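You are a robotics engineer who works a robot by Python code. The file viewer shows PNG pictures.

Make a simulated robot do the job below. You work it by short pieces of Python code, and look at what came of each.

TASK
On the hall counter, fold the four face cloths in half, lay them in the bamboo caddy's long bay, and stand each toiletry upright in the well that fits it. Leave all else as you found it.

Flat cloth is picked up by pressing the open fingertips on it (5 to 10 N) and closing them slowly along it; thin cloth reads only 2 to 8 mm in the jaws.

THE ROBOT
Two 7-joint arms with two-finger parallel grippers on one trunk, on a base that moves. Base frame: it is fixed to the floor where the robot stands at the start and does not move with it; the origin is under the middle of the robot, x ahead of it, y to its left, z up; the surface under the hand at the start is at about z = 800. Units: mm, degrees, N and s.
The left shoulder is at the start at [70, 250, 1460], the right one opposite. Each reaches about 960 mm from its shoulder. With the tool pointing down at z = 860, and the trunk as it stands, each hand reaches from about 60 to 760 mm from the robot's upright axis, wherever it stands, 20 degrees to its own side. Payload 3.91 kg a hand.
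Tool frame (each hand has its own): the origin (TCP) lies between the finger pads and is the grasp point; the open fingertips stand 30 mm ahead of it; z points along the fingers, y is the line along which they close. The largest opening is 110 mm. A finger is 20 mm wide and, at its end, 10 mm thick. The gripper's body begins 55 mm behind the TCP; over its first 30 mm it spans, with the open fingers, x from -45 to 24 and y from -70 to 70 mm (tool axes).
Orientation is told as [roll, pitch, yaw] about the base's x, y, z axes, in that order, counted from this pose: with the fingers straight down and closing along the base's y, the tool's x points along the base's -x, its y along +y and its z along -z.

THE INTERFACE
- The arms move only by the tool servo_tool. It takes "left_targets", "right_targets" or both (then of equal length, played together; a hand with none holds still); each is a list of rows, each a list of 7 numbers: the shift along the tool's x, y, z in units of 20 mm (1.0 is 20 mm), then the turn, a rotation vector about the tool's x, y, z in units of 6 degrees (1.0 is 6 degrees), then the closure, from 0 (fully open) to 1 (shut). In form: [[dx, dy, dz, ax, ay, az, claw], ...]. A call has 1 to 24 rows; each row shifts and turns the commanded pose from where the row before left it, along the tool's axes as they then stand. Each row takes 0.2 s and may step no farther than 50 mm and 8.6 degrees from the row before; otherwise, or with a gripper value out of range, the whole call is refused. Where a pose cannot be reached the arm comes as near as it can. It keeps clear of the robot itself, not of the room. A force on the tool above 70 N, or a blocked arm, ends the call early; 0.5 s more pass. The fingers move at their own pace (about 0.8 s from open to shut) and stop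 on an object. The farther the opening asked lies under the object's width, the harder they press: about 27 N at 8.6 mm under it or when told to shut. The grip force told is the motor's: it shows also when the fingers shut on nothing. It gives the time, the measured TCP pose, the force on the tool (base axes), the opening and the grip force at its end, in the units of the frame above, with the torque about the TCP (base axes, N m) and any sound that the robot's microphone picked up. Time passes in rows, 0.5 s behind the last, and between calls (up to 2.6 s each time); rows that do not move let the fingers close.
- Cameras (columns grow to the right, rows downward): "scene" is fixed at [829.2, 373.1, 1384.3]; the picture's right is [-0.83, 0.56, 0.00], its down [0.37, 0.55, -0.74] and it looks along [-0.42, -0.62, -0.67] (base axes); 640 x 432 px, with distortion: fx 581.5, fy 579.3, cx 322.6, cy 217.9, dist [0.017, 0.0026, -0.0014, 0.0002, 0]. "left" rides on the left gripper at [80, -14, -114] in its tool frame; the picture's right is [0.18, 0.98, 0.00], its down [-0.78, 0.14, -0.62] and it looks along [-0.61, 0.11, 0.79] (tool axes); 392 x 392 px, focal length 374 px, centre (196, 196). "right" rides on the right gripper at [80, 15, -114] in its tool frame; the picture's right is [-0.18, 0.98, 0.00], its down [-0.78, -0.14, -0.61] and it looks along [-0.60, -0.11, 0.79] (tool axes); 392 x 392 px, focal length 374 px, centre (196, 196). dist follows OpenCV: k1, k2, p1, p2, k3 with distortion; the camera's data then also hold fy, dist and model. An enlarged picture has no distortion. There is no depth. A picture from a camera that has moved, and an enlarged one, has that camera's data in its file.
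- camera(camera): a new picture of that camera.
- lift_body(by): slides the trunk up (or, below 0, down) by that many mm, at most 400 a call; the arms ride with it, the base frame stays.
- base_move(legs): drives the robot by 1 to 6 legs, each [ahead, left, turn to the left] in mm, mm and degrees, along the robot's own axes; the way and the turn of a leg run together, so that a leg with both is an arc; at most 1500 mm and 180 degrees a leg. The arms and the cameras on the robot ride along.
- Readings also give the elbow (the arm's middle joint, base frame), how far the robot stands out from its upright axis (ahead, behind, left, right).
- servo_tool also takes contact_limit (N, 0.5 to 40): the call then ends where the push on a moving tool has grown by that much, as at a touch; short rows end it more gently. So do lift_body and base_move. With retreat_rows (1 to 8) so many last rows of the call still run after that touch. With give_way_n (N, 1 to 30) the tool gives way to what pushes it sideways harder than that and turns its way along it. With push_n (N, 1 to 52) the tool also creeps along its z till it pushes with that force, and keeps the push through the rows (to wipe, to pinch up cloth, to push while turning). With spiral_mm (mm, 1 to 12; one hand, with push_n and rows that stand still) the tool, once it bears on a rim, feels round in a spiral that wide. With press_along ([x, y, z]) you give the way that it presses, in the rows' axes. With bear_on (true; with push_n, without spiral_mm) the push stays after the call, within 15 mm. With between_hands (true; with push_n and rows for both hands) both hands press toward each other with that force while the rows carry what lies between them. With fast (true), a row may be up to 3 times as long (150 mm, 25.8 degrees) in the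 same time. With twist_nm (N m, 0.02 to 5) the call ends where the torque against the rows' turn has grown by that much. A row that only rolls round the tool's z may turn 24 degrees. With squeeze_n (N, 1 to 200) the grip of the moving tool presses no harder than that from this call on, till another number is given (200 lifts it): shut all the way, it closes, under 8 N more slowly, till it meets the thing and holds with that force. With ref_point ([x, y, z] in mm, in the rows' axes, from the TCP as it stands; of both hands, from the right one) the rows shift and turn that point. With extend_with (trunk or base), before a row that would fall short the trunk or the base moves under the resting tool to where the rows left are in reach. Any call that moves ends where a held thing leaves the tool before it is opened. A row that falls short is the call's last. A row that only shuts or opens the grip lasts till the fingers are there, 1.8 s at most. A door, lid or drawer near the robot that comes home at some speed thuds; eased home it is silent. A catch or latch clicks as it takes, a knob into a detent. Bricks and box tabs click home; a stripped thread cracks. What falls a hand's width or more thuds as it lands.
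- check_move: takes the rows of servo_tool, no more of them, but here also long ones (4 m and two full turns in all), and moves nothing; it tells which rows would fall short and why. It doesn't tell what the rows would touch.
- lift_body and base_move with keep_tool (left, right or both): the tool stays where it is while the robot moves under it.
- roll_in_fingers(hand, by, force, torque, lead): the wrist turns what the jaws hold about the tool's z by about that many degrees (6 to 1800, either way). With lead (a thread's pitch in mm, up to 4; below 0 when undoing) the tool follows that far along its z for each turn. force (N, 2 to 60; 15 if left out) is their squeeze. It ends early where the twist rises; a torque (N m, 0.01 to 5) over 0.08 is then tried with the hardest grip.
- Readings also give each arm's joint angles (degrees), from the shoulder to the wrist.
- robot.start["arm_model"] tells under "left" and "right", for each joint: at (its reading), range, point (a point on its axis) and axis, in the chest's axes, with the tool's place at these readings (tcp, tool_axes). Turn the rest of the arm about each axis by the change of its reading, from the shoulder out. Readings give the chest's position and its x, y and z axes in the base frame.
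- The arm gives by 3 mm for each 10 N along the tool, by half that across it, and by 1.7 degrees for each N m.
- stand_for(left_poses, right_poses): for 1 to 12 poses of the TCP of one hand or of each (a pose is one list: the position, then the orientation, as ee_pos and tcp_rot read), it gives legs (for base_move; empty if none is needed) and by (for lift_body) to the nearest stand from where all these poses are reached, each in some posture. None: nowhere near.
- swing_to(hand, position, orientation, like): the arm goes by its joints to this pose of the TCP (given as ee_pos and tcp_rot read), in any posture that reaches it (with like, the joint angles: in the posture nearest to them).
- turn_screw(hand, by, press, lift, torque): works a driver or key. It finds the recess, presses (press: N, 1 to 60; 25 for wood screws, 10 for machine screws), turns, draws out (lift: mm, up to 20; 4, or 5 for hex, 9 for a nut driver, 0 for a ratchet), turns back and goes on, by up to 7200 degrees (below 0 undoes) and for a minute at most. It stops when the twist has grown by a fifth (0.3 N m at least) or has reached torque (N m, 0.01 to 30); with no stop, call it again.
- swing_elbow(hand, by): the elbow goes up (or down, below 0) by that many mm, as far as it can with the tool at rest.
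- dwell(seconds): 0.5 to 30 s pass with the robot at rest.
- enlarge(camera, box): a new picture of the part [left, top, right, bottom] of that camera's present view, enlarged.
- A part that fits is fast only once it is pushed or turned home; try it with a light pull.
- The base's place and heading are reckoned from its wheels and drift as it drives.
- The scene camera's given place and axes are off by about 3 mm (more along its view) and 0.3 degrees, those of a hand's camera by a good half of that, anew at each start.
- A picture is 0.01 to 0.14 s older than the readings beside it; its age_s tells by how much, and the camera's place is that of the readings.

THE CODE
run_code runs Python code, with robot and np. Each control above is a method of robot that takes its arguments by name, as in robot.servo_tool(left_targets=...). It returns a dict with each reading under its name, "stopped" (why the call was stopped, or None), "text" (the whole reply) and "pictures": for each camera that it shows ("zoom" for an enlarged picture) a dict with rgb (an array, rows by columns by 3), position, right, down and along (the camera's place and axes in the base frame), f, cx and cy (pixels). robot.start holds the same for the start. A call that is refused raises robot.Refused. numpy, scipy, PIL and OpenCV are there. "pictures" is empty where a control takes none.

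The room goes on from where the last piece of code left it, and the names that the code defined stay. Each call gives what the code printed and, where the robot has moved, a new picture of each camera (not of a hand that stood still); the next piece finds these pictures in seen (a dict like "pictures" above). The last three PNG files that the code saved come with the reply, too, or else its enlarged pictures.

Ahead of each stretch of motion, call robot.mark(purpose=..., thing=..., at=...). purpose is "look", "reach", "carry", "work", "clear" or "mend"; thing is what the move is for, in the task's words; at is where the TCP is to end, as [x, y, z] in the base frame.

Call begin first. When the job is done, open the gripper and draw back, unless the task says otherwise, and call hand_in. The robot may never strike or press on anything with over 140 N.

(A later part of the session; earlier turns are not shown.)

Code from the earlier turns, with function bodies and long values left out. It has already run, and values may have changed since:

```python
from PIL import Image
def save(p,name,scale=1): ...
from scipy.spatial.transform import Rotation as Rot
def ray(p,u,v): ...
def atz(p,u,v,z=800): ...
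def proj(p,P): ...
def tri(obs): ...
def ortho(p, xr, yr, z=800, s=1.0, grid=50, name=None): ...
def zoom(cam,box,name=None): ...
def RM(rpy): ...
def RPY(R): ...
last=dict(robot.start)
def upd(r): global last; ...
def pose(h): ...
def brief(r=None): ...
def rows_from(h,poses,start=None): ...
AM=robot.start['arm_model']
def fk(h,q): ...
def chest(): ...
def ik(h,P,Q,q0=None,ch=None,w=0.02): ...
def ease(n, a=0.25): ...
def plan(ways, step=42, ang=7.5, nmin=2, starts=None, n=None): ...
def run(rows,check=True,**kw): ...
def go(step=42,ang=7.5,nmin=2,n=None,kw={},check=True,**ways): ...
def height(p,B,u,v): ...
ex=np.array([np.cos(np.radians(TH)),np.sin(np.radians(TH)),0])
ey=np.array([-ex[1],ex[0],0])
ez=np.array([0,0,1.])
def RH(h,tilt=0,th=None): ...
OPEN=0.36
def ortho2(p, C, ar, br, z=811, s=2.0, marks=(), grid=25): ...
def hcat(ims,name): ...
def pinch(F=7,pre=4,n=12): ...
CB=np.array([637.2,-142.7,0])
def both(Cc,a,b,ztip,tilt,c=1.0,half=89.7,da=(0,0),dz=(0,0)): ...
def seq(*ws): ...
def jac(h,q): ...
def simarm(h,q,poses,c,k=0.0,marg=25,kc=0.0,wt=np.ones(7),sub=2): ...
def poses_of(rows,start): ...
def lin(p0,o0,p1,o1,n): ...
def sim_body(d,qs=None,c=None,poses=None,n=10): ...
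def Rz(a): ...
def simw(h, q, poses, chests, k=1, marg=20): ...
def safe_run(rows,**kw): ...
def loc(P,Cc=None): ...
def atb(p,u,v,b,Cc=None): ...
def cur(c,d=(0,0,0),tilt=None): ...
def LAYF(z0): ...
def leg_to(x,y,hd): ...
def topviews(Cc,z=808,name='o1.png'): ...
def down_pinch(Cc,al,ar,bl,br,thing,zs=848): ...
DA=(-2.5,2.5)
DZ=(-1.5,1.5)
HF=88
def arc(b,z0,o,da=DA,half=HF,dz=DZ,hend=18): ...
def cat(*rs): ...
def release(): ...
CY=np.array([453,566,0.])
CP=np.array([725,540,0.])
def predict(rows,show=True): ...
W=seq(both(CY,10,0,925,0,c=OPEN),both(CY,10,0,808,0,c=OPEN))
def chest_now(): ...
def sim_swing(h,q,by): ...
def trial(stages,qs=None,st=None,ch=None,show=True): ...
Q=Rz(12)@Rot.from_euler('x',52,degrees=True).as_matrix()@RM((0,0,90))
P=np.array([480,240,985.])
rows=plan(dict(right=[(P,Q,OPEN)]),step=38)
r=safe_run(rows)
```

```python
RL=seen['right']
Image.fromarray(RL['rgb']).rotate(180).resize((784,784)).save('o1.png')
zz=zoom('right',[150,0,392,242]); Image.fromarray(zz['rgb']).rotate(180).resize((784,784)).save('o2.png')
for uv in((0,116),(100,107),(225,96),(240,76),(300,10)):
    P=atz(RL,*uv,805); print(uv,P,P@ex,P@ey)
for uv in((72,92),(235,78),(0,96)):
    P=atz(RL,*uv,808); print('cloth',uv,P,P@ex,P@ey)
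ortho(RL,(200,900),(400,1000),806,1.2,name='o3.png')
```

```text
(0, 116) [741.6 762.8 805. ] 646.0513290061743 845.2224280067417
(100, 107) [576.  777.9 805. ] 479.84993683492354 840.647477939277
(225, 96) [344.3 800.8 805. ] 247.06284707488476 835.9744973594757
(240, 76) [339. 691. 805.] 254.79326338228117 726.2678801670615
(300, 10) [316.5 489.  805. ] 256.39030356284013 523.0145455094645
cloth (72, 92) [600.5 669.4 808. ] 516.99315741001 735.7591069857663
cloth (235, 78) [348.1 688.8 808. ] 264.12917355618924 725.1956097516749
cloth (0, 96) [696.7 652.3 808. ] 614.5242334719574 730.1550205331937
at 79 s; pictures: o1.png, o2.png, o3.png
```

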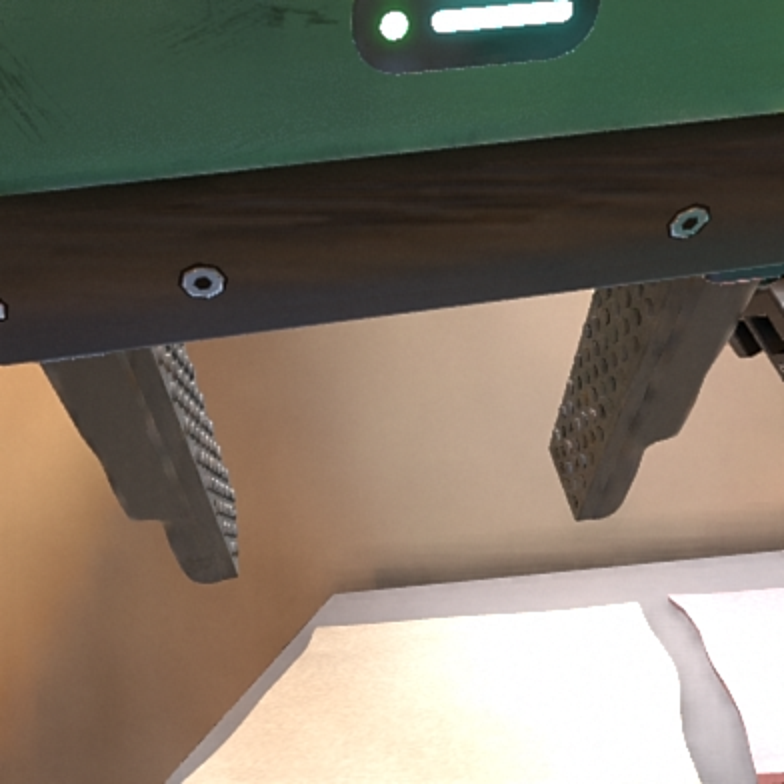

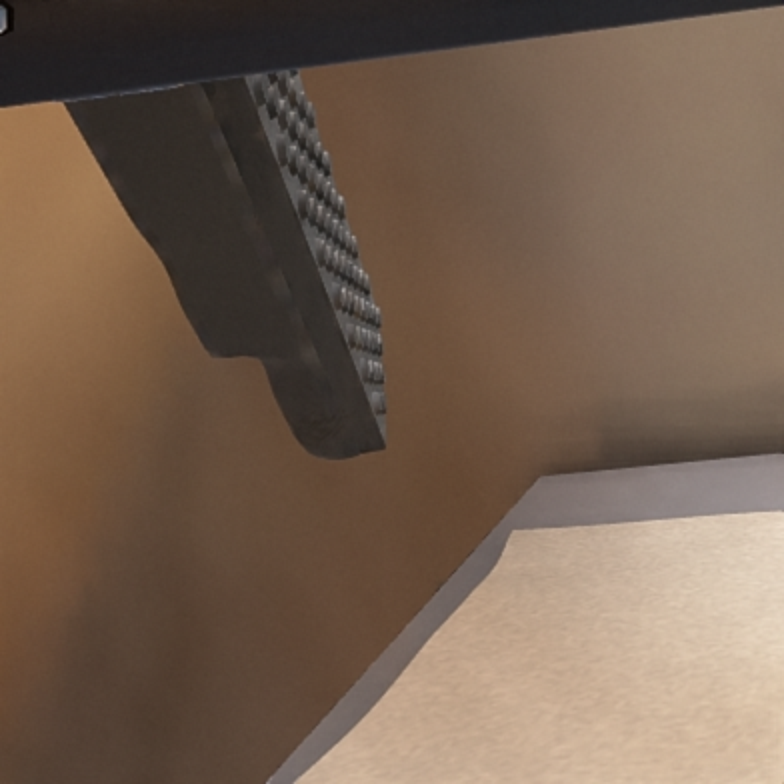

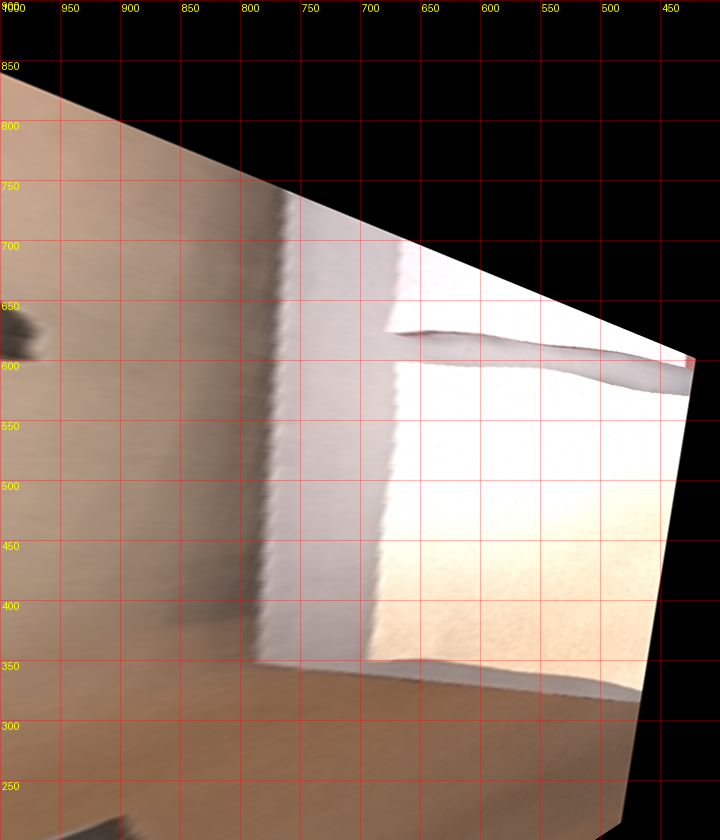

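```python
def postures(h,P,Q,ch=None,q0=None):
    c,a=ch or chest_now(); Pl=Rz(-a)@(P-c); Ql=Rz(-a)@Q
    lo,hi=np.array(AM[h]['range']).T
    q=ik(h,Pl,Ql,q0,ch=(np.zeros(3),np.eye(3)))[0].astype(float)
    def fix(q):
        for _ in range(3):
            p,R,J,pt=jac(h,q); q=q+np.degrees(np.linalg.pinv(J)@np.r_[Pl-p,Rot.from_matrix(Ql@R.T).as_rotvec()])
        return q
    q=fix(q); out=[q]
    for sg in(1,-1):
        qq=q.copy(); n0=None
        for i in range(70):
            J=jac(h,qq)[2]; n=np.linalg.svd(J/np.array([100,100,100,1,1,1])[:,None])[2][-1]
            n=n*(sg*np.sign(n[2]) if n0 is None else np.sign(n@n0)); n0=n
            qq=fix(qq+3*n)
            if np.any(qq<lo) or np.any(qq>hi): break
            out.append(qq) if sg>0 else out.insert(0,qq)
    return [(q,Rz(a)@jac(h,q)[3][3]+c,np.minimum(q-lo,hi-q).min()) for q in out]
def jpath(h,q0,q1,n=8):
    c,a=chest_now()
    for t in np.linspace(0,1,n):
        p,R,J,pt=jac(h,np.array(q0)*(1-t)+t*np.array(q1)); P=Rz(a)@p+c; E=Rz(a)@pt[3]+c
        print('  tcp',P.round(0),'b',round(P@ey),'elbow',E.round(0),'b',round(E@ey),'wrist',(Rz(a)@pt[5]+c).round(0))
HY=both(CY,10,0,925,0,c=OPEN)
ps=postures('left',*HY['left'][:2])
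for q,E,m in ps[::4]: print(q.round(0),E.round(0),round(E@ey),round(m))
ps2=postures('right',*HY['right'][:2])
for q,E,m in ps2[::4]: print(q.round(0),E.round(0),round(E@ey),round(m))
```

```text
[  89.   43. -147.  112.   58.  -39.   -7.] [ 454.  879. 1439.] 927 0
[  84.   48. -139.  112.   58.  -44.  -12.] [ 434.  902. 1418.] 947 8
[  79.   51. -131.  112.   58.  -49.  -16.] [ 413.  919. 1397.] 961 16
[  73.   54. -123.  112.   57.  -53.  -20.] [ 394.  932. 1376.] 972 24
[  66.   56. -115.  112.   56.  -57.  -23.] [ 375.  941. 1357.] 979 32
[  59.   57. -106.  112.   55.  -60.  -25.] [ 357.  948. 1338.] 984 32
[ 52.  58. -97. 112.  54. -64. -28.] [ 340.  952. 1320.] 986 32
[ 45.  58. -88. 112.  53. -67. -31.] [ 323.  954. 1302.] 985 32
[ 38.  58. -80. 112.  51. -70. -33.] [ 306.  954. 1284.] 983 32
[ 31.  57. -71. 112.  50. -73. -36.] [ 289.  952. 1265.] 979 32
[ 25.  55. -62. 112.  48. -76. -39.] [ 271.  947. 1245.] 973 32
[ 18.  53. -54. 112.  46. -80. -42.] [ 251.  940. 1225.] 963 32
[ 13.  50. -46. 112.  43. -83. -46.] [ 231.  928. 1202.] 949 32
[  7.  46. -38. 112.  40. -87. -50.] [ 210.  912. 1179.] 931 28
[  3.  41. -31. 112.  37. -91. -55.] [ 189.  891. 1156.] 907 24
[ -1.  36. -24. 112.  32. -94. -60.] [ 169.  865. 1133.] 879 21
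[ -3.  30. -18. 112.  28. -98. -66.] [ 151.  834. 1112.] 846 17
[  -5.   24.  -12.  112.   23. -101.  -72.] [ 136.  799. 1094.] 809 14
[  -6.   18.   -7.  112.   17. -103.  -79.] [ 125.  760. 1080.] 770 12
[  -7.   12.   -2.  112.   12. -105.  -86.] [ 117.  720. 1069.] 729 10
[  -7.    5.    2.  112.    6. -106.  -93.] [ 113.  679. 1063.] 687 9
[  -6.   -1.    7.  112.    0. -106.  -99.] [ 113.  637. 1061.] 646 9
[  -5.   -7.   12.  112.   -6. -106. -106.] [ 117.  596. 1063.] 605 9
[  -4.  -13.   17.  112.  -12. -105. -113.] [ 125.  555. 1069.] 566 10
[  -1.  -19.   22.  112.  -17. -103. -120.] [ 136.  516. 1079.] 529 4
[  91.  -22. -146.   88.   96.  -33.   18.] [ 474.  271. 1453.] 326 1
[  88.  -17. -141.   88.   89.  -40.   19.] [ 482.  242. 1431.] 297 6
[  83.  -13. -136.   88.   83.  -46.   18.] [ 486.  213. 1404.] 269 10
[  79.   -9. -130.   88.   78.  -52.   17.] [ 484.  186. 1374.] 242 14
[  74.   -5. -124.   88.   73.  -59.   15.] [ 478.  163. 1343.] 219 18
[  69.   -2. -117.   88.   68.  -65.   13.] [ 467.  144. 1310.] 199 21
[  64.    0. -111.   88.   63.  -70.   10.] [ 452.  130. 1277.] 182 23
[  58.    2. -104.   88.   58.  -76.    6.] [ 433.  120. 1245.] 170 25
[ 52.   3. -97.  88.  52. -81.   3.] [ 411.  114. 1215.] 162 26
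[ 47.   3. -91.  88.  47. -86.  -1.] [ 387.  113. 1187.] 158 26
[ 41.   3. -84.  88.  41. -90.  -5.] [ 361.  117. 1161.] 159 25
[ 36.   2. -78.  88.  35. -94. -10.] [ 333.  125. 1138.] 164 21
[ 30.   1. -71.  88.  29. -97. -15.] [ 305.  137. 1119.] 172 18
[ 25.  -1. -65.  88.  23. -99. -21.] [ 276.  152. 1103.] 184 16
[  20.   -4.  -60.   88.   16. -101.  -26.] [ 248.  171. 1092.] 199 14
[  16.   -7.  -54.   88.    9. -103.  -32.] [ 221.  193. 1084.] 218 12
[  11.  -10.  -48.   88.    2. -103.  -38.] [ 195.  217. 1081.] 239 12
[   7.  -14.  -43.   88.   -5. -103.  -44.] [ 170.  244. 1082.] 262 9
[   4.  -18.  -38.   88.  -12. -102.  -50.] [ 148.  272. 1087.] 288 5
[   0.  -23.  -33.   88.  -19. -100.  -56.] [ 129.  302. 1096.] 315 0
at 79 s; pictures: none, as the robot has not moved
```

```python
HY=both(CY,10,-3,908,10,c=OPEN)
ps=postures('left',*HY['left'][:2])
qL=min(ps,key=lambda t:abs(t[1]@ey-640))[0]; print(qL.round(0))
jpath('left',last['left_joint angles'],qL)
qs={'left':qL,'right':last['right_joint angles']}; st={'left':HY['left'][:2],'right':pose('right')}
_simw=simw
def simw(h,q,poses,chests,k=0,marg=20): return _simw(h,q,poses,chests,k,marg)
o=trial([('r','rows',dict(right=[HY['right']])),('pick','rows',seq(both(CY,10,-4,808,0))),('lift','rows',seq(both(CY,10,-4,860,3),both(CY,60,-30,935,14),both(CY,200,-200,992,22))),('back','ride',((18,134,1460),-13.3)),('lay','rows',LAYF(830))],qs=qs,st=st)
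```

```text
[ -12.   -2.    8.  114.    1.  -92. -100.]
  tcp [646. 325. 959.] b 399 elbow [ 370.  635. 1136.] b 674 wrist [ 568.  322. 1132.]
  tcp [628. 330. 967.] b 402 elbow [ 333.  633. 1112.] b 668 wrist [ 560.  342. 1144.]
  tcp [615. 352. 971.] b 423 elbow [ 293.  632. 1093.] b 662 wrist [ 554.  375. 1150.]
  tcp [602. 391. 971.] b 459 elbow [ 251.  631. 1078.] b 656 wrist [ 547.  419. 1151.]
  tcp [584. 443. 965.] b 509 elbow [ 208.  630. 1067.] b 651 wrist [ 534.  473. 1145.]
  tcp [558. 506. 955.] b 568 elbow [ 163.  630. 1061.] b 645 wrist [ 512.  532. 1137.]
  tcp [520. 577. 944.] b 634 elbow [ 117.  631. 1061.] b 640 wrist [ 479.  594. 1129.]
  tcp [468. 652. 938.] b 702 elbow [  70.  631. 1066.] b 635 wrist [ 435.  655. 1125.]
r:  r b 28..214 zmin 1066 j4min 90 marg j2:17 |
pick:  l b 635..640 zmin 1062 j4min 95 marg j2:21 | r b 215..231 zmin 1074 j4min 71 marg j2:14 |
lift:  l b 538..639 zmin 1062 j4min 97 marg j2:7 | r b 85..229 zmin 1076 j4min 72 marg j2:14 |
back:  l b 252..514 zmin 1086 j4min 98 marg j2:7 | r b -209..60 zmin 1098 j4min 100 marg j6:23 |
lay:  l b 187..248 zmin 1089 j4min 47 marg j2:-1 | r b -270..-213 zmin 1101 j4min 62 marg j6:24 |
at 79 s; pictures: none, as the robot has not moved
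```

```python
def safe_run(rows,**kw):
    res=predict(rows)
    if 'right' in res and res['right']['bmin']<-300: raise RuntimeError('elbow near right wall')
    if 'left' in res and res['left']['bmax']>770: raise RuntimeError('elbow near left wall')
    return run(rows,**kw)
def predict(rows,show=True):
    c,a=chest_now(); res={}
    for h,v in rows.items():
        ps=poses_of(v,pose(h)); o=simw(h,last[h+'_joint angles'],ps,[(c,a)]*len(ps))
        E=np.array([e for _,e in o]);Q=np.array([q for q,_ in o]);lo,hi=np.array(AM[h]['range']).T
        mg=np.minimum(Q-lo,hi-Q).min(0)
        res[h]=dict(q=Q[-1],bmin=(E@ey).min(),bmax=(E@ey).max(),zmin=E[:,2].min(),mg=mg)
        if show: print(h,'n',len(v),'elbow end',E[-1].round(0),'b',round((E@ey).min()),round((E@ey).max()),'min z',round(E[:,2].min()),'q end',Q[-1].round(0),'margins',mg.round(0))
    return res
qL=min(ps,key=lambda t:abs(t[1]@ey-675))[0]
robot.mark(purpose='reach',thing='yellow face cloth',at=HY['left'][0].tolist())
r=upd(robot.swing_to(hand='left',position=HY['left'][0].tolist(),orientation=RPY(HY['left'][1]).tolist(),like=qL.tolist())); brief(r)
if not r['stopped']:
    robot.mark(purpose='reach',thing='yellow face cloth',at=HY['right'][0].tolist())
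    r=safe_run(plan(dict(right=[HY['right']]),step=38)); brief(r)
```

```text
t 82.3 stopped None base [44.2, 393.4, -4.5] chest [48.8, 394.7, 1460.5]
  left [467.8, 652.2, 937.7] [10.2, 0.1, -96.9] F [-0.2, -0.4, -0.2] w 70.8 g 0.1 q [-13.1, 4.3, 3.4, 115.0, 5.6, -91.8, -93.6] el [67.0, 674.9, 1068.0]
  right [479.9, 240.7, 985.3] [0.2, -51.9, 101.9] F [0.5, 0.0, 0.3] w 70.8 g 0.2 q [6.8, 19.6, -18.4, 95.4, 72.6, -91.3, -84.0] el [149.0, 8.0, 1086.8]
  > stops so far: 2
right n 10 elbow end [ 181.  194. 1073.] b 29 214 min z 1067 q end [ 10.  -6. -54.  90.  -4. -96. -34.] margins [72. 17. 93. 40. 94. 19. 90.]
t 85.2 stopped None base [44.2, 393.4, -4.5] chest [48.5, 396.3, 1460.3]
  left [467.6, 653.4, 937.3] [10.2, 0.0, -96.9] F [-0.2, -0.4, -0.1] w 70.8 g 0.0 q [-13.1, 4.3, 3.4, 115.0, 5.6, -91.8, -93.6] el [67.0, 674.9, 1068.0]
  right [446.6, 473.4, 937.5] [-10.2, -0.2, 83.4] F [-0.1, -0.2, -0.1] w 70.8 g 0.1 q [9.6, -6.1, -54.3, 90.9, -4.2, -95.6, -33.8] el [178.0, 193.1, 1072.0]
  > right joints allow a turn about the tool's z of: [10.0, -210.0]
  > stops so far: 2
at 85 s; pictures: scene, right, left
```

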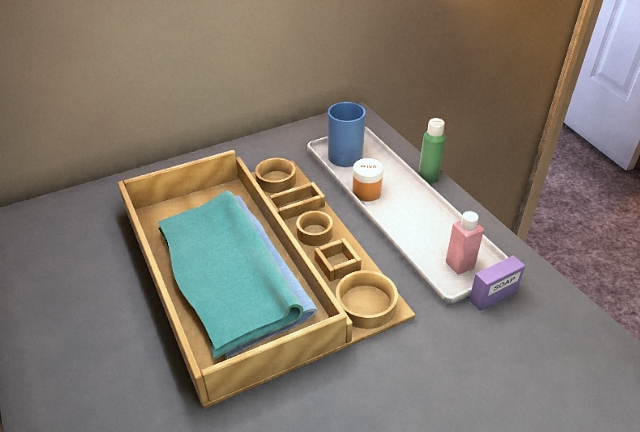

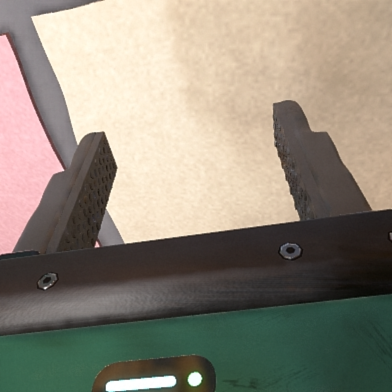

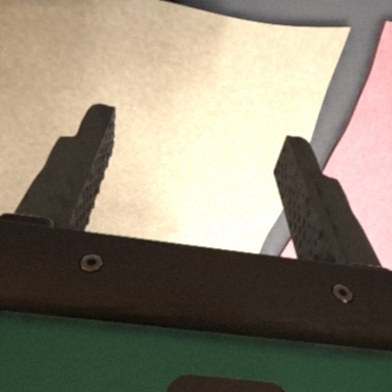

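```python
mk=[pose('left')[0],pose('right')[0]]
hcat([ortho2(seen[c],CY,(-130,190),(-160,160),z=808,marks=mk) for c in('left','right')],'o1.png')
YL,YR=seen['left'],seen['right']
print('yellow corners',loc(atz(YL,349,28,808),CY),loc(atz(YR,40,13,808),CY))
print('pink corners',loc(atz(YL,385,23,808),CY),loc(atz(YR,6,35,808),CY))
```

```text
yellow corners [125.6 121.9 808. ] [ 123.6 -135.4  808. ]
pink corners [150.1 128.3 808. ] [ 155.  -125.8  808. ]
at 85 s; pictures: o1.png
```

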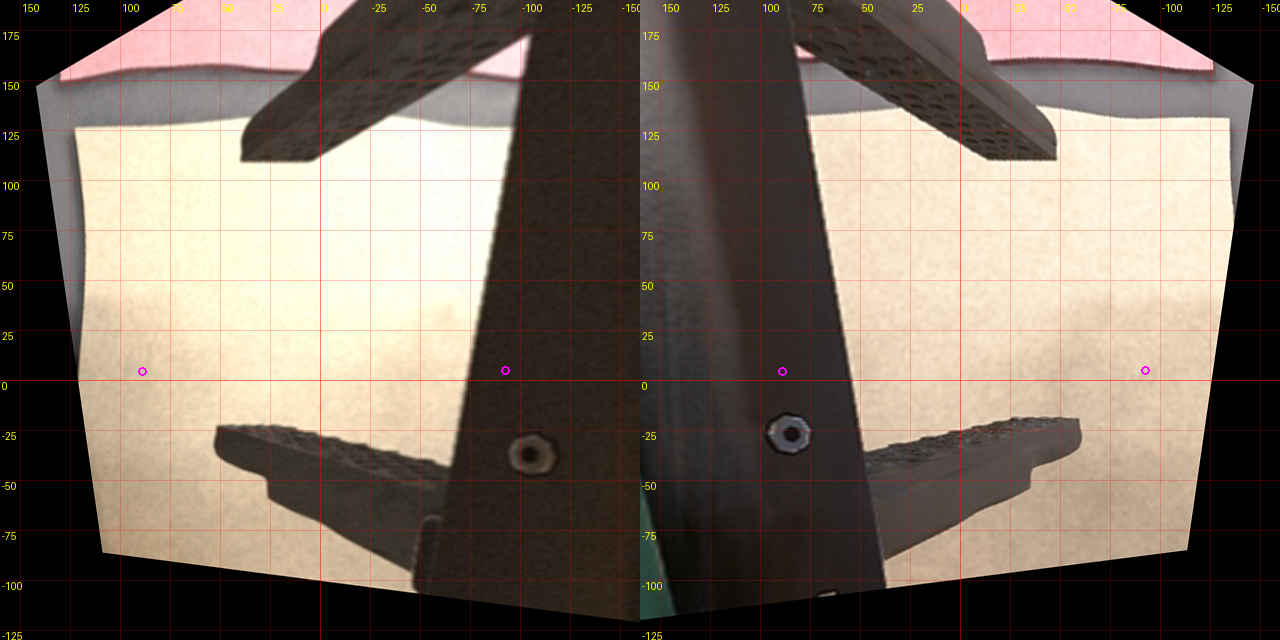

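```python
Sclear=seen['scene']
ZW=[zoom('scene',b) for b in([240,145,347,217],[262,172,369,244],[280,200,387,272],[300,228,407,300],[312,262,419,334])]
def down_pinch(Cc,al,ar,bl,br,thing,zs=848):
    Gl=Cc+al*ex+bl*ey; Gr=Cc+ar*ex+br*ey
    robot.mark(purpose='reach',thing=thing,at=(Gl+838*ez).tolist())
    r=safe_run(plan(dict(left=[(Gl+zs*ez,RH('left'),OPEN)],right=[(Gr+zs*ez,RH('right'),OPEN)]),step=30)); brief(r)
    if r['stopped']: return r
    r=run({h:[[0,0,0.2,0,0,0,OPEN]]*5 for h in('left','right')},contact_limit=3,check=False); brief(r)
    robot.mark(purpose='work',thing=thing,at=pose('left')[0].tolist())
    r=pinch(pre=4,n=10); brief(r)
    return r
r=down_pinch(CY,3,8.3,83,-97,'yellow face cloth')
save(seen['scene'],'o1.png')
```

```text
left n 4 elbow end [  97.  669. 1063.] b 676 679 min z 1063 q end [ -9.   4.   1.  98.   4. -89. -93.] margins [ 54.  27. 144.  32. 159.  24.  78.]
right n 4 elbow end [ 191.  206. 1077.] b 215 228 min z 1073 q end [ 11.  -8. -50.  73.   4. -87. -38.] margins [ 76.  15.  94.  56. 160.  21. 134.]
t 86.5 stopped None base [44.2, 393.4, -4.5] chest [48.9, 396.4, 1460.1]
  left [465.4, 647.7, 847.9] [-0.4, -0.1, -96.7] F [0.0, -0.4, 0.0] w 70.8 g 0.1 q [-8.9, 3.8, 1.5, 98.3, 4.0, -89.7, -93.1] el [94.9, 669.0, 1063.0]
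  right [449.7, 468.3, 847.2] [0.2, 0.2, 83.0] F [-0.3, -0.1, 0.3] w 70.8 g 0.2 q [11.2, -8.1, -50.0, 73.9, 3.4, -87.4, -37.3] el [190.1, 205.2, 1077.0]
  > left joints allow a turn about the tool's z of: [130.0, -50.0]
  > right joints allow a turn about the tool's z of: [0.0, -180.0]
  > stops so far: 2
STOPPED stopped in row 5 (right hand): the force on the tool changed by as much as was asked; the commanded pose now lies on the row's line, as far along as the tool got
t 87.9 stopped stopped in row 5 (right hand): the force on the tool changed by as much as was asked; the commanded pose now lies on the row's line, as far along as the tool got base [44.1, 393.4, -4.5] chest [48.3, 396.2, 1460.0]
  left [466.1, 648.0, 837.5] [-0.3, -0.1, -96.7] F [-0.1, 0.5, 1.1] w 70.8 g 0.0 q [-8.7, 4.0, 1.2, 96.4, 4.1, -88.0, -93.0] el [97.1, 669.9, 1063.1]
  right [449.6, 468.5, 837.7] [0.2, 0.2, 83.0] F [-0.5, -0.2, 1.8] w 70.8 g 0.1 q [11.3, -8.3, -50.0, 72.0, 3.4, -85.7, -37.3] el [191.2, 205.8, 1076.9]
  > left joints allow a turn about the tool's z of: [130.0, -50.0]
  > right joints allow a turn about the tool's z of: [0.0, -180.0]
  > stops so far: 2
  > stopped in row 5 (right hand): the force on the tool changed by as much as was asked; the commanded pose now lies on the row's line, as far along as the tool got
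t 98.1 stopped None base [44.2, 393.4, -4.5] chest [47.7, 395.9, 1460.3]
  left [466.9, 647.3, 835.9] [0.1, -0.2, -96.9] F [1.2, -0.8, 6.9] w 7.5 g 24.6 q [-8.7, 4.1, 1.0, 96.1, 4.4, -87.4, -93.0] el [97.0, 670.9, 1063.1]
  right [450.1, 468.6, 837.2] [0.0, -0.3, 83.1] F [-0.5, 1.3, 6.4] w 8.7 g 8.3 q [11.3, -8.2, -50.0, 72.0, 3.6, -85.2, -37.5] el [191.2, 205.8, 1076.9]
  > left joints allow a turn about the tool's z of: [130.0, -50.0]
  > right joints allow a turn about the tool's z of: [0.0, -180.0]
  > stops so far: 2
at 98 s; pictures: scene, right, left, o1.png
```

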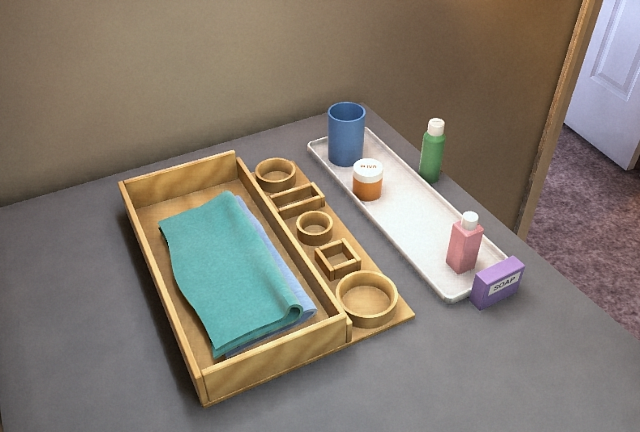

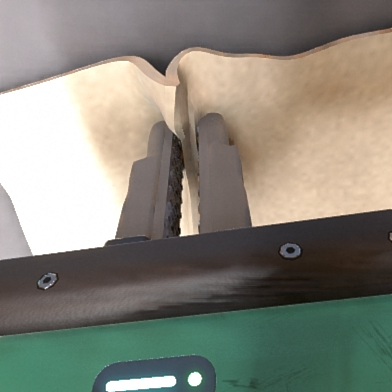

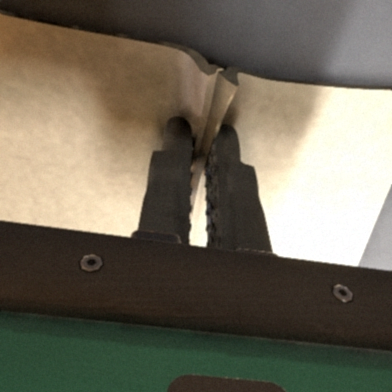

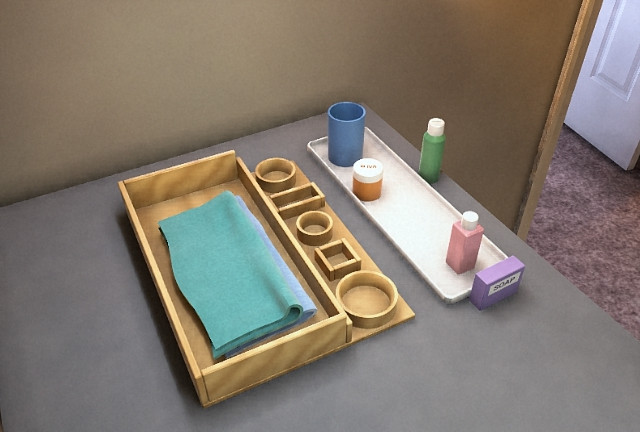

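```python
da=(-2.8,2.8);dz=(-0.7,0.7)
W=seq(both(CY,6,-7,870,2,da=da,dz=dz,half=89),both(CY,25,-20,930,10,da=da,dz=dz,half=88.3),both(CY,170,-120,992,20,da=da,dz=dz,half=88.3))
rows=plan(W,step=28); res=predict(rows)
assert min(res[h]['mg'].min() for h in res)>11
robot.mark(purpose='carry',thing='yellow face cloth',at=both(CB,80,5,945,25)['left'][0].tolist())
r=safe_run(rows); brief(r)
if not r['stopped']:
    r=upd(robot.base_move(legs=[leg_to(17,134,-13.3)])); brief(r)
    print([loc(pose(h)[0]+30*pose(h)[1][:,2]) for h in('left','right')])
```

```text
left n 14 elbow end [ 202.  599. 1068.] b 619 680 min z 1060 q end [  7.  -5.  -9. 106.  -6. -94. -85.] margins [ 56.  18. 138.  27. 158.  17.  79.]
right n 14 elbow end [ 256.  116. 1095.] b 145 227 min z 1075 q end [ 22.   4. -43.  96.   4. -96. -45.] margins [ 77.  15.  95.  45. 160.  14. 127.]
left n 14 elbow end [ 202.  599. 1068.] b 619 680 min z 1060 q end [  7.  -5.  -9. 106.  -6. -94. -85.] margins [ 56.  18. 138.  27. 158.  17.  79.]
right n 14 elbow end [ 256.  116. 1095.] b 145 227 min z 1075 q end [ 22.   4. -43.  96.   4. -96. -45.] margins [ 77.  15.  95.  45. 160.  14. 127.]
t 101.9 stopped None base [44.2, 393.4, -4.5] chest [50.1, 394.7, 1460.1]
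  left [605.8, 515.0, 1015.1] [19.6, 0.2, -96.8] F [-0.6, -0.5, -0.3] w 7.2 g 24.8 q [7.0, -4.3, -9.2, 105.8, -5.7, -93.8, -84.6] el [199.9, 600.1, 1066.8]
  right [589.2, 341.1, 1017.8] [-19.9, 0.5, 82.9] F [-0.3, 0.0, -0.3] w 8.4 g 7.0 q [21.7, 3.9, -43.7, 96.6, 3.0, -96.1, -43.7] el [256.0, 114.0, 1094.2]
  > left joints allow a turn about the tool's z of: [190.0, -10.0]
  > right joints allow a turn about the tool's z of: [60.0, -200.0]
  > stops so far: 2
t 104.4 stopped None base [16.7, 134.1, -13.3] chest [22.0, 132.2, 1460.2]
  left [589.4, 165.7, 1015.2] [19.7, 0.2, -105.4] F [-0.8, -0.6, -0.1] w 6.9 g 24.2 q [6.9, -4.4, -9.1, 105.9, -5.7, -93.6, -84.4] el [201.9, 313.1, 1066.9]
  right [546.3, -3.9, 1017.9] [-19.9, 0.5, 74.1] F [-0.1, 0.1, -0.6] w 8.4 g 6.7 q [21.7, 3.9, -43.7, 96.6, 3.0, -96.1, -43.8] el [183.0, -176.1, 1094.4]
  > stops so far: 2
[array([-74. , 299.2, 987. ]), array([-96.7, 125.2, 989.7])]
at 104 s; pictures: scene, right, left
```

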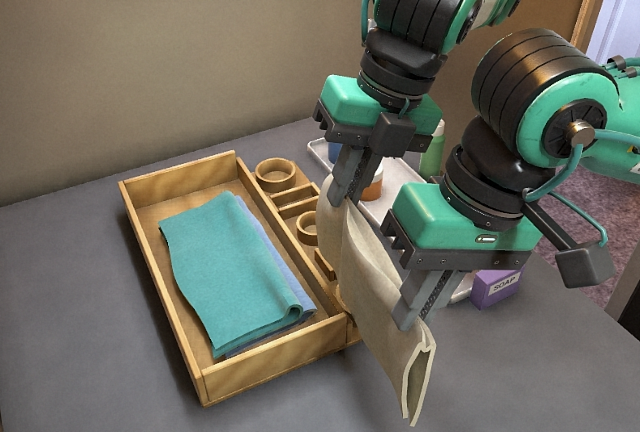

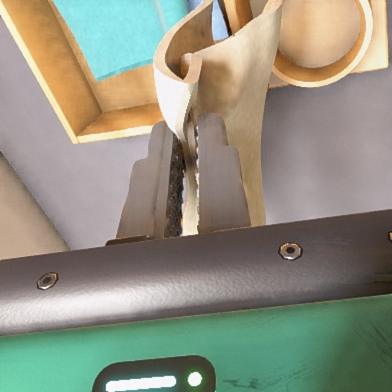

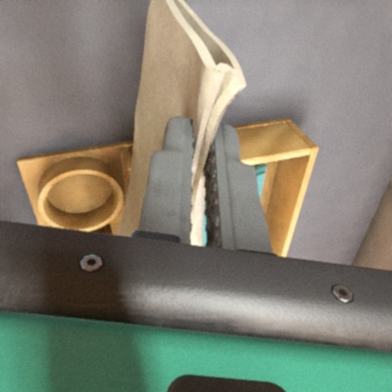

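```python
mk=[pose(h)[0]+30*pose(h)[1][:,2] for h in('left','right')]
hcat([ortho2(seen['left'],CB,(-190,130),(50,270),z=864,marks=mk,s=2.2),ortho2(seen['right'],CB,(-190,130),(50,270),z=864,marks=mk,s=2.2)],'o2.png')
W1=seq(both(CB,30,45,988,22,da=DA,half=HF,dz=DZ),both(CB,72,7,965,25,da=DA,half=HF,dz=DZ),both(CB,80,6,946,25,da=DA,half=HF,dz=DZ))
rows=plan(W1,step=28);predict(rows)
print(robot.check_move(**{h+'_targets':v for h,v in rows.items()})['text'])
```

```text
left n 14 elbow end [ 335.  172. 1163.] b 210 329 min z 1069 q end [ 34. -20. -14.  52. -21. -68. -58.] margins [ 73.   3. 133.  39. 143.  22.  88.]
right n 14 elbow end [ 249. -266. 1157.] b -245 -158 min z 1096 q end [ 36.  14. -33.  64.  22. -67. -74.] margins [ 88.  27. 104.  48. 142.  20.  98.]
every row is in reach
at 105 s; pictures: scene, o2.png
```

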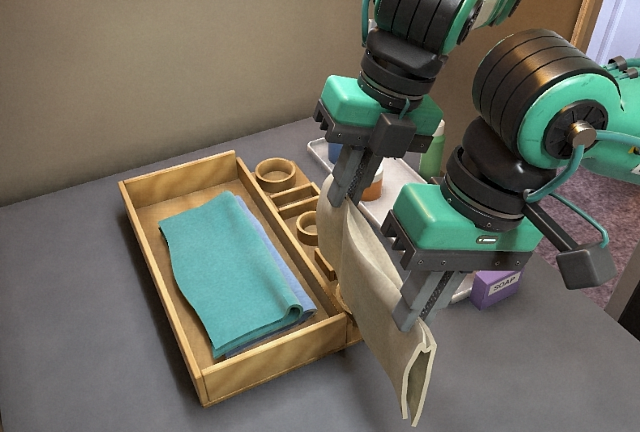

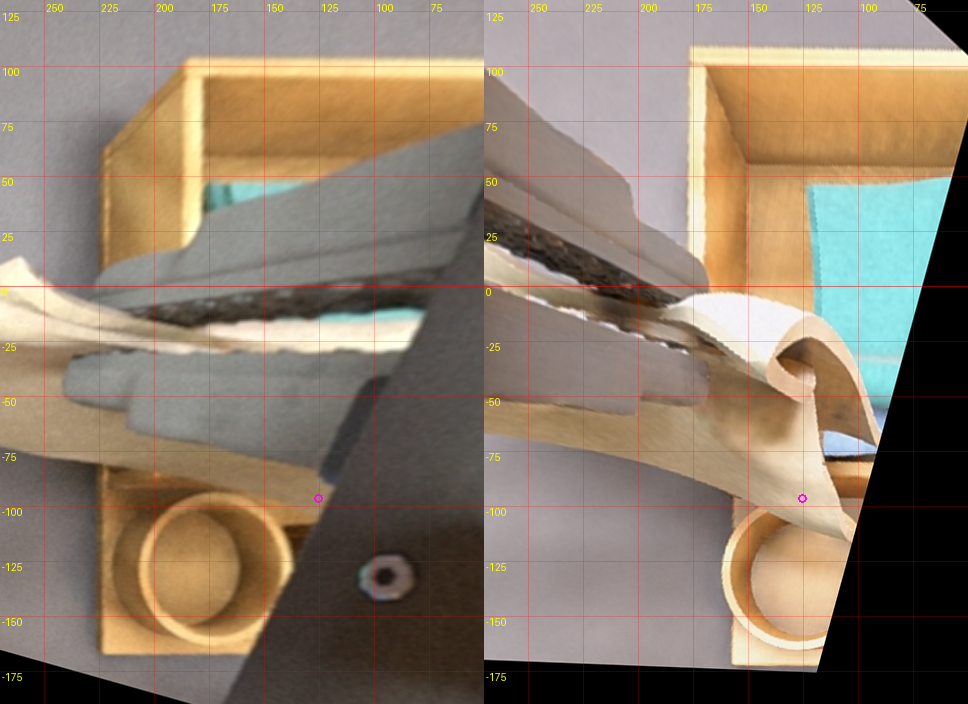

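```python
W1=seq(both(CB,25,45,988,22,da=DA,half=HF,dz=DZ),both(CB,68,7,965,25,da=DA,half=HF,dz=DZ),both(CB,74,6,945,25,da=DA,half=HF,dz=DZ))
robot.mark(purpose='carry',thing='yellow face cloth',at=arc(6,829,5,hend=24)[-1]['left'][0].tolist())
r=safe_run(plan(W1,step=28)); brief(r)
z=zoom('scene',[110,140,390,420],'o1.png')
```

```text
left n 14 elbow end [ 329.  173. 1159.] b 210 329 min z 1069 q end [ 33. -20. -14.  53. -21. -69. -59.] margins [ 73.   3. 133.  39. 143.  22.  88.]
right n 14 elbow end [ 244. -268. 1154.] b -247 -158 min z 1096 q end [ 36.  14. -33.  66.  22. -67. -73.] margins [ 88.  27. 104.  48. 142.  20.  99.]
t 108.8 stopped None base [16.8, 134.2, -13.3] chest [24.0, 131.4, 1460.8]
  left [707.2, -56.6, 970.8] [24.9, -0.1, -97.1] F [-1.0, -0.5, -0.2] w 7.2 g 24.1 q [36.1, -11.9, -30.6, 54.7, -6.8, -71.7, -49.7] el [359.2, 216.0, 1157.1]
  right [691.5, -231.0, 974.4] [-25.0, 0.0, 83.1] F [-0.3, 0.1, -0.4] w 8.4 g 7.3 q [35.4, 14.8, -33.0, 67.2, 22.0, -68.0, -72.5] el [239.9, -269.9, 1153.0]
  > left joints allow a turn about the tool's z of: [150.0, -10.0]
  > right joints allow a turn about the tool's z of: [160.0, -120.0]
  > stops so far: 2
at 109 s; pictures: scene, right, left, o1.png
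```

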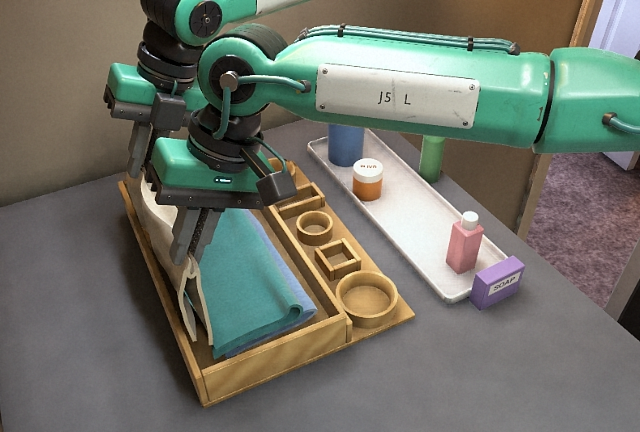

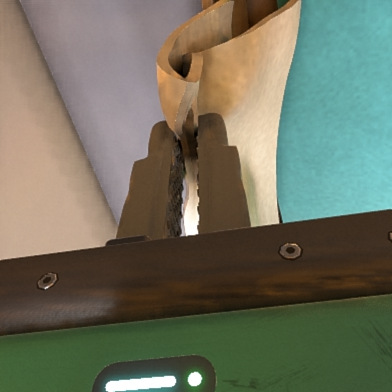

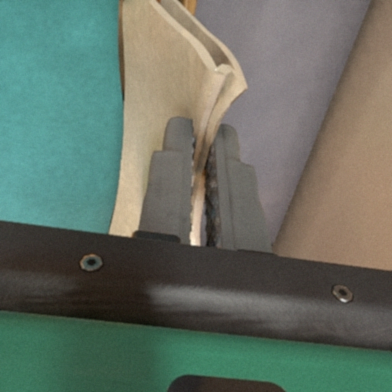

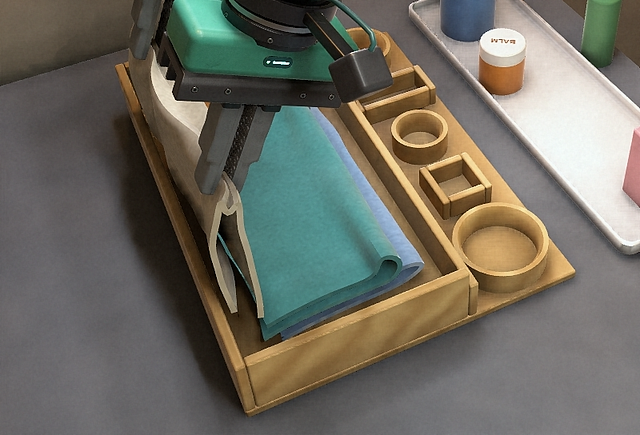

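```python
W2=seq(*arc(6,829,5,hend=24)[1:])
r=safe_run(plan(W2,step=13)); brief(r)
z=zoom('scene',[110,140,390,420],'o1.png')
```

```text
left n 15 elbow end [ 277.  251. 1098.] b 253 282 min z 1098 q end [ 20.  -9. -38.  62. -19. -62. -38.] margins [ 86.  11. 109.  50. 145.  44. 123.]
right n 15 elbow end [ 133. -277. 1104.] b -261 -238 min z 1104 q end [ 18.  19. -33.  77.  13. -53. -66.] margins [ 84.  37. 114.  63. 142.  48.  99.]
t 115.2 stopped None base [16.8, 134.2, -13.3] chest [22.5, 131.6, 1460.2]
  left [606.6, -44.9, 876.4] [31.9, 0.0, -96.5] F [-1.0, -0.9, -0.3] w 6.9 g 24.6 q [21.8, -7.4, -41.7, 62.6, -16.7, -63.3, -35.1] el [285.0, 261.0, 1098.8]
  right [591.0, -219.9, 880.6] [-32.1, -0.3, 83.4] F [-0.4, 0.0, -0.4] w 8.4 g 7.4 q [18.0, 20.0, -33.7, 77.6, 13.9, -53.1, -65.8] el [129.1, -279.0, 1105.2]
  > left joints allow a turn about the tool's z of: [200.0, 0.0]
  > right joints allow a turn about the tool's z of: [110.0, -200.0]
  > stops so far: 2
at 115 s; pictures: scene, right, left, o1.png
```

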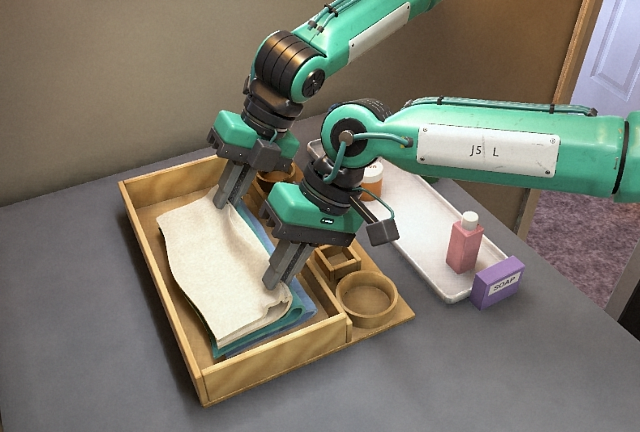

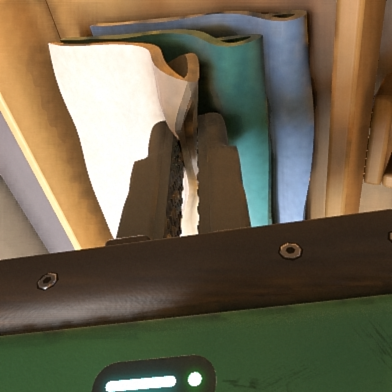

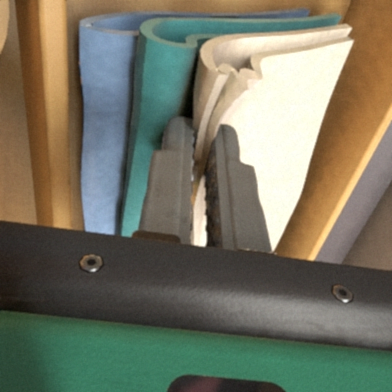

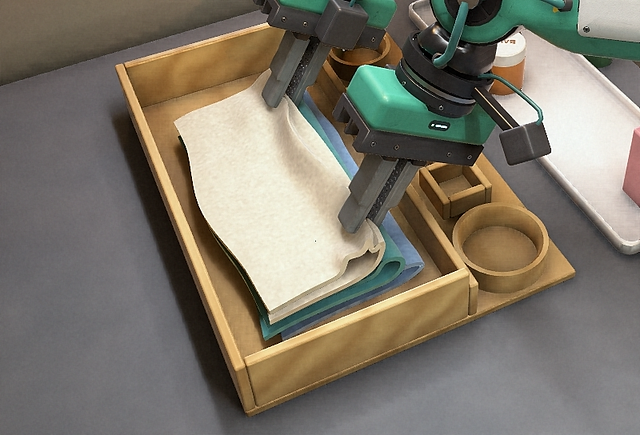

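```python
rows=release()
robot.mark(purpose='clear',thing='yellow face cloth',at=poses_of(rows['left'],pose('left'))[-1][0].tolist())
r=safe_run(rows); brief(r)
z=zoom('scene',[110,140,390,420],'o1.png')
CP=CY+278*ex
for a,b,hd,zt in ((0,370,0,1340),(0,340,8,1380),(0,330,12,1400),(60,370,0,1420),(60,350,5,1440),(90,370,0,1460),(40,350,6,1410)):
    B=a*ex+b*ey; print('--',a,b,hd,zt,B[:2])
    trial([('step','ride',((B[0],B[1],1460),hd)),('low','keep',((B[0],B[1],zt),hd)),('hover','rows',seq(both(CP,0,0,912,8))),('pick','rows',seq(both(CP,0,-3,806,0))),('lift','rows',seq(both(CP,0,-3,880,3),both(CP,-20,-30,950,14),both(CP,-50,-140,995,22)))])
```

```text
left n 8 elbow end [ 288.  274. 1096.] b 291 306 min z 1090 q end [ 21.  -5. -38.  80.  -8. -83. -45.] margins [ 85.  16. 105.  60. 147.  32. 127.]
right n 8 elbow end [ 144. -295. 1116.] b -281 -262 min z 1104 q end [ 21.  22. -33.  91.  19. -76. -65.] margins [ 82.  43. 113.  53. 145.  39. 106.]
t 122.1 stopped None base [16.8, 134.2, -13.3] chest [23.2, 132.1, 1460.6]
  left [590.5, -24.6, 970.7] [24.0, -0.1, -97.1] F [-0.6, -0.2, -0.4] w 70.8 g 0.0 q [20.9, -5.4, -38.1, 81.2, -8.1, -83.6, -45.1] el [284.8, 277.2, 1096.1]
  right [575.1, -199.1, 974.0] [-24.0, 0.4, 83.3] F [-0.8, 0.0, -0.2] w 70.5 g 0.0 q [20.6, 21.5, -32.8, 92.1, 18.4, -76.3, -64.8] el [141.0, -292.7, 1114.9]
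  > left joints allow a turn about the tool's z of: [200.0, -10.0]
  > right joints allow a turn about the tool's z of: [120.0, -180.0]
  > stops so far: 2
-- 0 370 0 1340 [ 43.8 367.4]
step:  l b 331..595 zmin 1096 j4min 81 marg j2:18 | r b -251..13 zmin 1115 j4min 91 marg j6:39 |
low:  l b 588..595 zmin 992 j4min 82 marg j6:15 | r b 6..11 zmin 1015 j4min 93 marg j6:23 |
hover:  l b 592..743 zmin 992 j4min 75 marg j6:15 | r b 13..265 zmin 1014 j4min 56 marg j2:10 |
pick:  l b 719..740 zmin 1039 j4min 54 marg j6:17 | r b 267..299 zmin 1084 j4min 28 marg j2:5 |
lift:  l b 691..740 zmin 1002 j4min 56 marg j6:10 | r b 129..294 zmin 1018 j4min 31 marg j2:6 |
-- 0 340 8 1380 [ 40.3 337.6]
step:  l b 332..591 zmin 1096 j4min 81 marg j2:18 | r b -251..22 zmin 1115 j4min 91 marg j6:39 |
low:  l b 589..591 zmin 1025 j4min 81 marg j2:17 | r b 19..22 zmin 1047 j4min 92 marg j6:28 |
hover:  l b 595..713 zmin 1025 j4min 60 marg j2:17 | r b 27..253 zmin 1046 j4min 57 marg j2:15 |
pick:  l b 676..710 zmin 1100 j4min 28 marg j2:24 | r b 255..292 zmin 1104 j4min 26 marg j2:10 |
lift:  l b 671..714 zmin 1046 j4min 32 marg j6:18 | r b 111..286 zmin 1040 j4min 30 marg j6:10 |
-- 0 330 12 1400 [ 39.1 327.7]
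step:  l b 332..591 zmin 1096 j4min 81 marg j2:18 | r b -251..35 zmin 1115 j4min 91 marg j6:39 |
low:  l b 592..592 zmin 1042 j4min 81 marg j2:17 | r b 32..34 zmin 1064 j4min 92 marg j6:31 |
hover:  l b 598..698 zmin 1043 j4min 51 marg j2:18 | r b 41..248 zmin 1062 j4min 58 marg j2:18 |
pick:  l b 649..694 zmin 1137 j4min 7 marg j4:5 | r b 251..290 zmin 1112 j4min 27 marg j2:12 |
lift:  l b 660..712 zmin 1074 j4min 16 marg j4:14 | r b 103..284 zmin 1052 j4min 31 marg j6:12 |
-- 60 370 0 1420 [103.4 360.3]
step:  l b 331..595 zmin 1096 j4min 81 marg j2:18 | r b -251..13 zmin 1115 j4min 91 marg j6:39 |
low:  l b 594..595 zmin 1059 j4min 81 marg j2:17 | r b 8..12 zmin 1081 j4min 92 marg j6:34 |
hover:  l b 599..762 zmin 1057 j4min 81 marg j2:18 | r b 15..254 zmin 1074 j4min 61 marg j2:11 |
pick:  l b 732..759 zmin 1084 j4min 58 marg j6:24 | r b 256..291 zmin 1114 j4min 31 marg j2:6 |
lift:  l b 715..761 zmin 1051 j4min 60 marg j6:18 | r b 112..286 zmin 1057 j4min 35 marg j2:6 |
-- 60 350 5 1440 [101.  340.4]
step:  l b 331..591 zmin 1096 j4min 81 marg j2:18 | r b -251..17 zmin 1115 j4min 91 marg j6:39 |
low:  l b 592..592 zmin 1077 j4min 81 marg j2:17 | r b 15..17 zmin 1098 j4min 92 marg j6:36 |
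hover:  l b 598..741 zmin 1077 j4min 73 marg j2:18 | r b 23..246 zmin 1091 j4min 61 marg j2:13 |
pick:  l b 706..737 zmin 1113 j4min 46 marg j6:29 | r b 249..288 zmin 1127 j4min 29 marg j2:8 |
lift:  l b 699..742 zmin 1073 j4min 48 marg j6:22 | r b 101..282 zmin 1071 j4min 33 marg j2:8 |
-- 90 370 0 1460 [133.2 356.7]
step:  l b 331..595 zmin 1096 j4min 81 marg j2:18 | r b -251..13 zmin 1115 j4min 91 marg j6:39 |
low:  l b 595..595 zmin 1096 j4min 81 marg j2:18 | r b 13..13 zmin 1115 j4min 91 marg j6:39 |
hover:  l b 600..771 zmin 1091 j4min 81 marg j2:18 | r b 19..250 zmin 1104 j4min 62 marg j2:11 |
pick:  l b 736..767 zmin 1114 j4min 58 marg j6:29 | r b 253..293 zmin 1135 j4min 30 marg j2:5 |
lift:  l b 726..772 zmin 1083 j4min 60 marg j6:23 | r b 105..287 zmin 1083 j4min 34 marg j2:6 |
-- 40 350 6 1410 [ 81.2 342.8]
step:  l b 332..595 zmin 1096 j4min 81 marg j2:18 | r b -251..22 zmin 1115 j4min 91 marg j6:39 |
low:  l b 594..595 zmin 1050 j4min 81 marg j2:17 | r b 18..21 zmin 1072 j4min 92 marg j6:32 |
hover:  l b 600..734 zmin 1051 j4min 70 marg j2:18 | r b 26..247 zmin 1068 j4min 62 marg j2:14 |
pick:  l b 701..731 zmin 1096 j4min 44 marg j6:26 | r b 250..282 zmin 1107 j4min 34 marg j2:10 |
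lift:  l b 690..734 zmin 1053 j4min 47 marg j6:19 | r b 105..277 zmin 1051 j4min 37 marg j2:10 |
at 122 s; pictures: scene, right, left, o1.png
```

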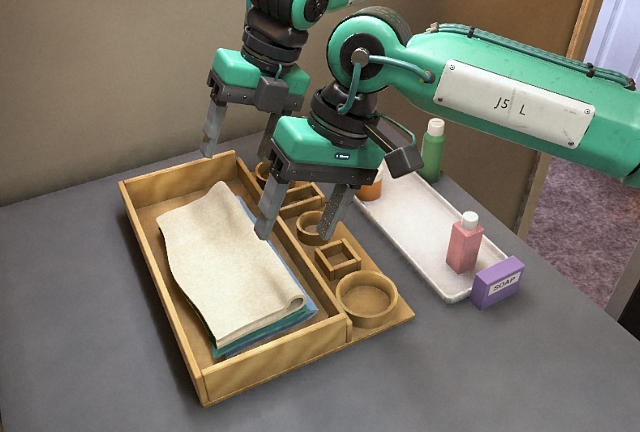

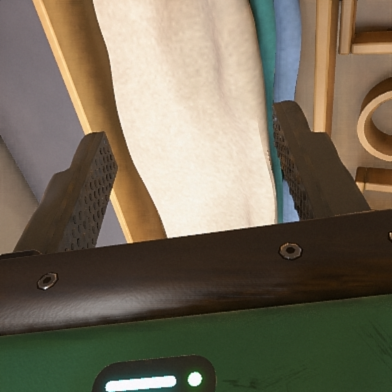

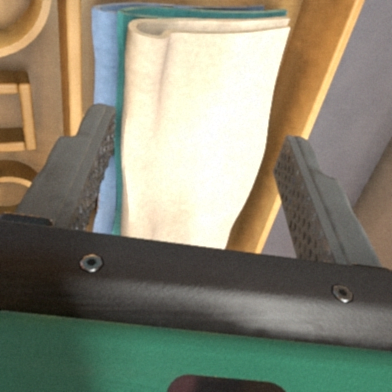

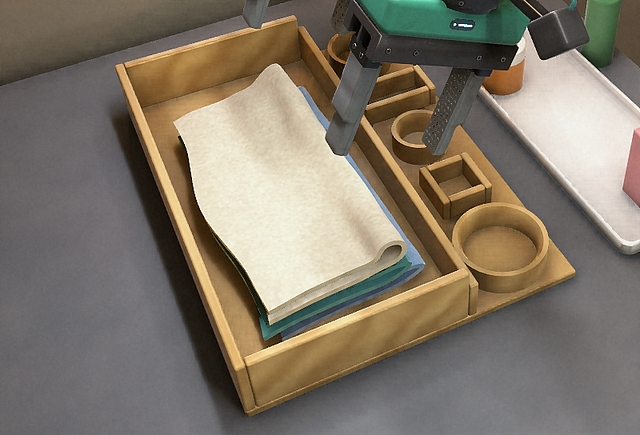

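```python
B=35*ex+345*ey
HP=both(CP,0,0,912,5,c=OPEN)
robot.mark(purpose='reach',thing='pink face cloth',at=HP['left'][0].tolist())
r=upd(robot.base_move(legs=[leg_to(B[0],B[1],7)])); brief(r)
for zt in (1420,1400,1380):
    c,a=chest_now(); print(zt)
    trial([('low','ride',((c[0],c[1],zt),a)),('hover','rows',seq(HP)),('pick','rows',seq(both(CP,0,-3,806,0))),('lift','rows',seq(both(CP,0,-3,880,3),both(CP,-20,-30,935,14),both(CP,-70,-180,940,22)))])
```

```text
t 124.4 stopped None base [77.2, 339.2, 6.3] chest [82.6, 338.6, 1460.6]
  left [670.0, 382.6, 970.6] [24.1, 0.0, -77.3] F [-0.6, -0.7, 0.0] w 70.8 g 0.1 q [21.0, -5.4, -38.2, 81.1, -8.3, -83.6, -45.0] el [280.9, 562.9, 1096.1]
  right [714.3, 213.5, 973.9] [-24.0, 0.4, 103.1] F [-0.7, -0.4, -0.3] w 70.5 g 0.0 q [20.6, 21.5, -32.8, 92.0, 18.4, -76.3, -64.8] el [338.1, -21.0, 1114.9]
  > stops so far: 2
1420
low:  l b 592..592 zmin 1056 j4min 80 marg j2:18 | r b 20..20 zmin 1075 j4min 91 marg j6:39 |
hover:  l b 597..730 zmin 1057 j4min 66 marg j2:18 | r b 28..252 zmin 1072 j4min 58 marg j2:13 |
pick:  l b 697..726 zmin 1112 j4min 41 marg j6:26 | r b 254..285 zmin 1121 j4min 31 marg j2:9 |
lift:  l b 666..732 zmin 1047 j4min 44 marg j6:26 | r b 58..280 zmin 1048 j4min 34 marg j2:10 |
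1400
low:  l b 592..592 zmin 1036 j4min 80 marg j2:18 | r b 20..20 zmin 1055 j4min 91 marg j6:39 |
hover:  l b 597..732 zmin 1037 j4min 69 marg j2:18 | r b 28..251 zmin 1052 j4min 61 marg j2:14 |
pick:  l b 703..729 zmin 1094 j4min 46 marg j6:23 | r b 252..276 zmin 1102 j4min 37 marg j2:10 |
lift:  l b 667..733 zmin 1029 j4min 49 marg j6:23 | r b 59..272 zmin 1030 j4min 40 marg j2:11 |
1380
low:  l b 592..592 zmin 1016 j4min 80 marg j2:18 | r b 20..20 zmin 1035 j4min 91 marg j6:39 |
hover:  l b 597..734 zmin 1017 j4min 71 marg j2:18 | r b 28..251 zmin 1033 j4min 63 marg j2:14 |
pick:  l b 708..731 zmin 1076 j4min 50 marg j6:20 | r b 251..269 zmin 1084 j4min 42 marg j2:11 |
lift:  l b 668..734 zmin 1012 j4min 53 marg j6:20 | r b 62..266 zmin 1012 j4min 45 marg j2:11 |
at 124 s; pictures: scene, right, left
```

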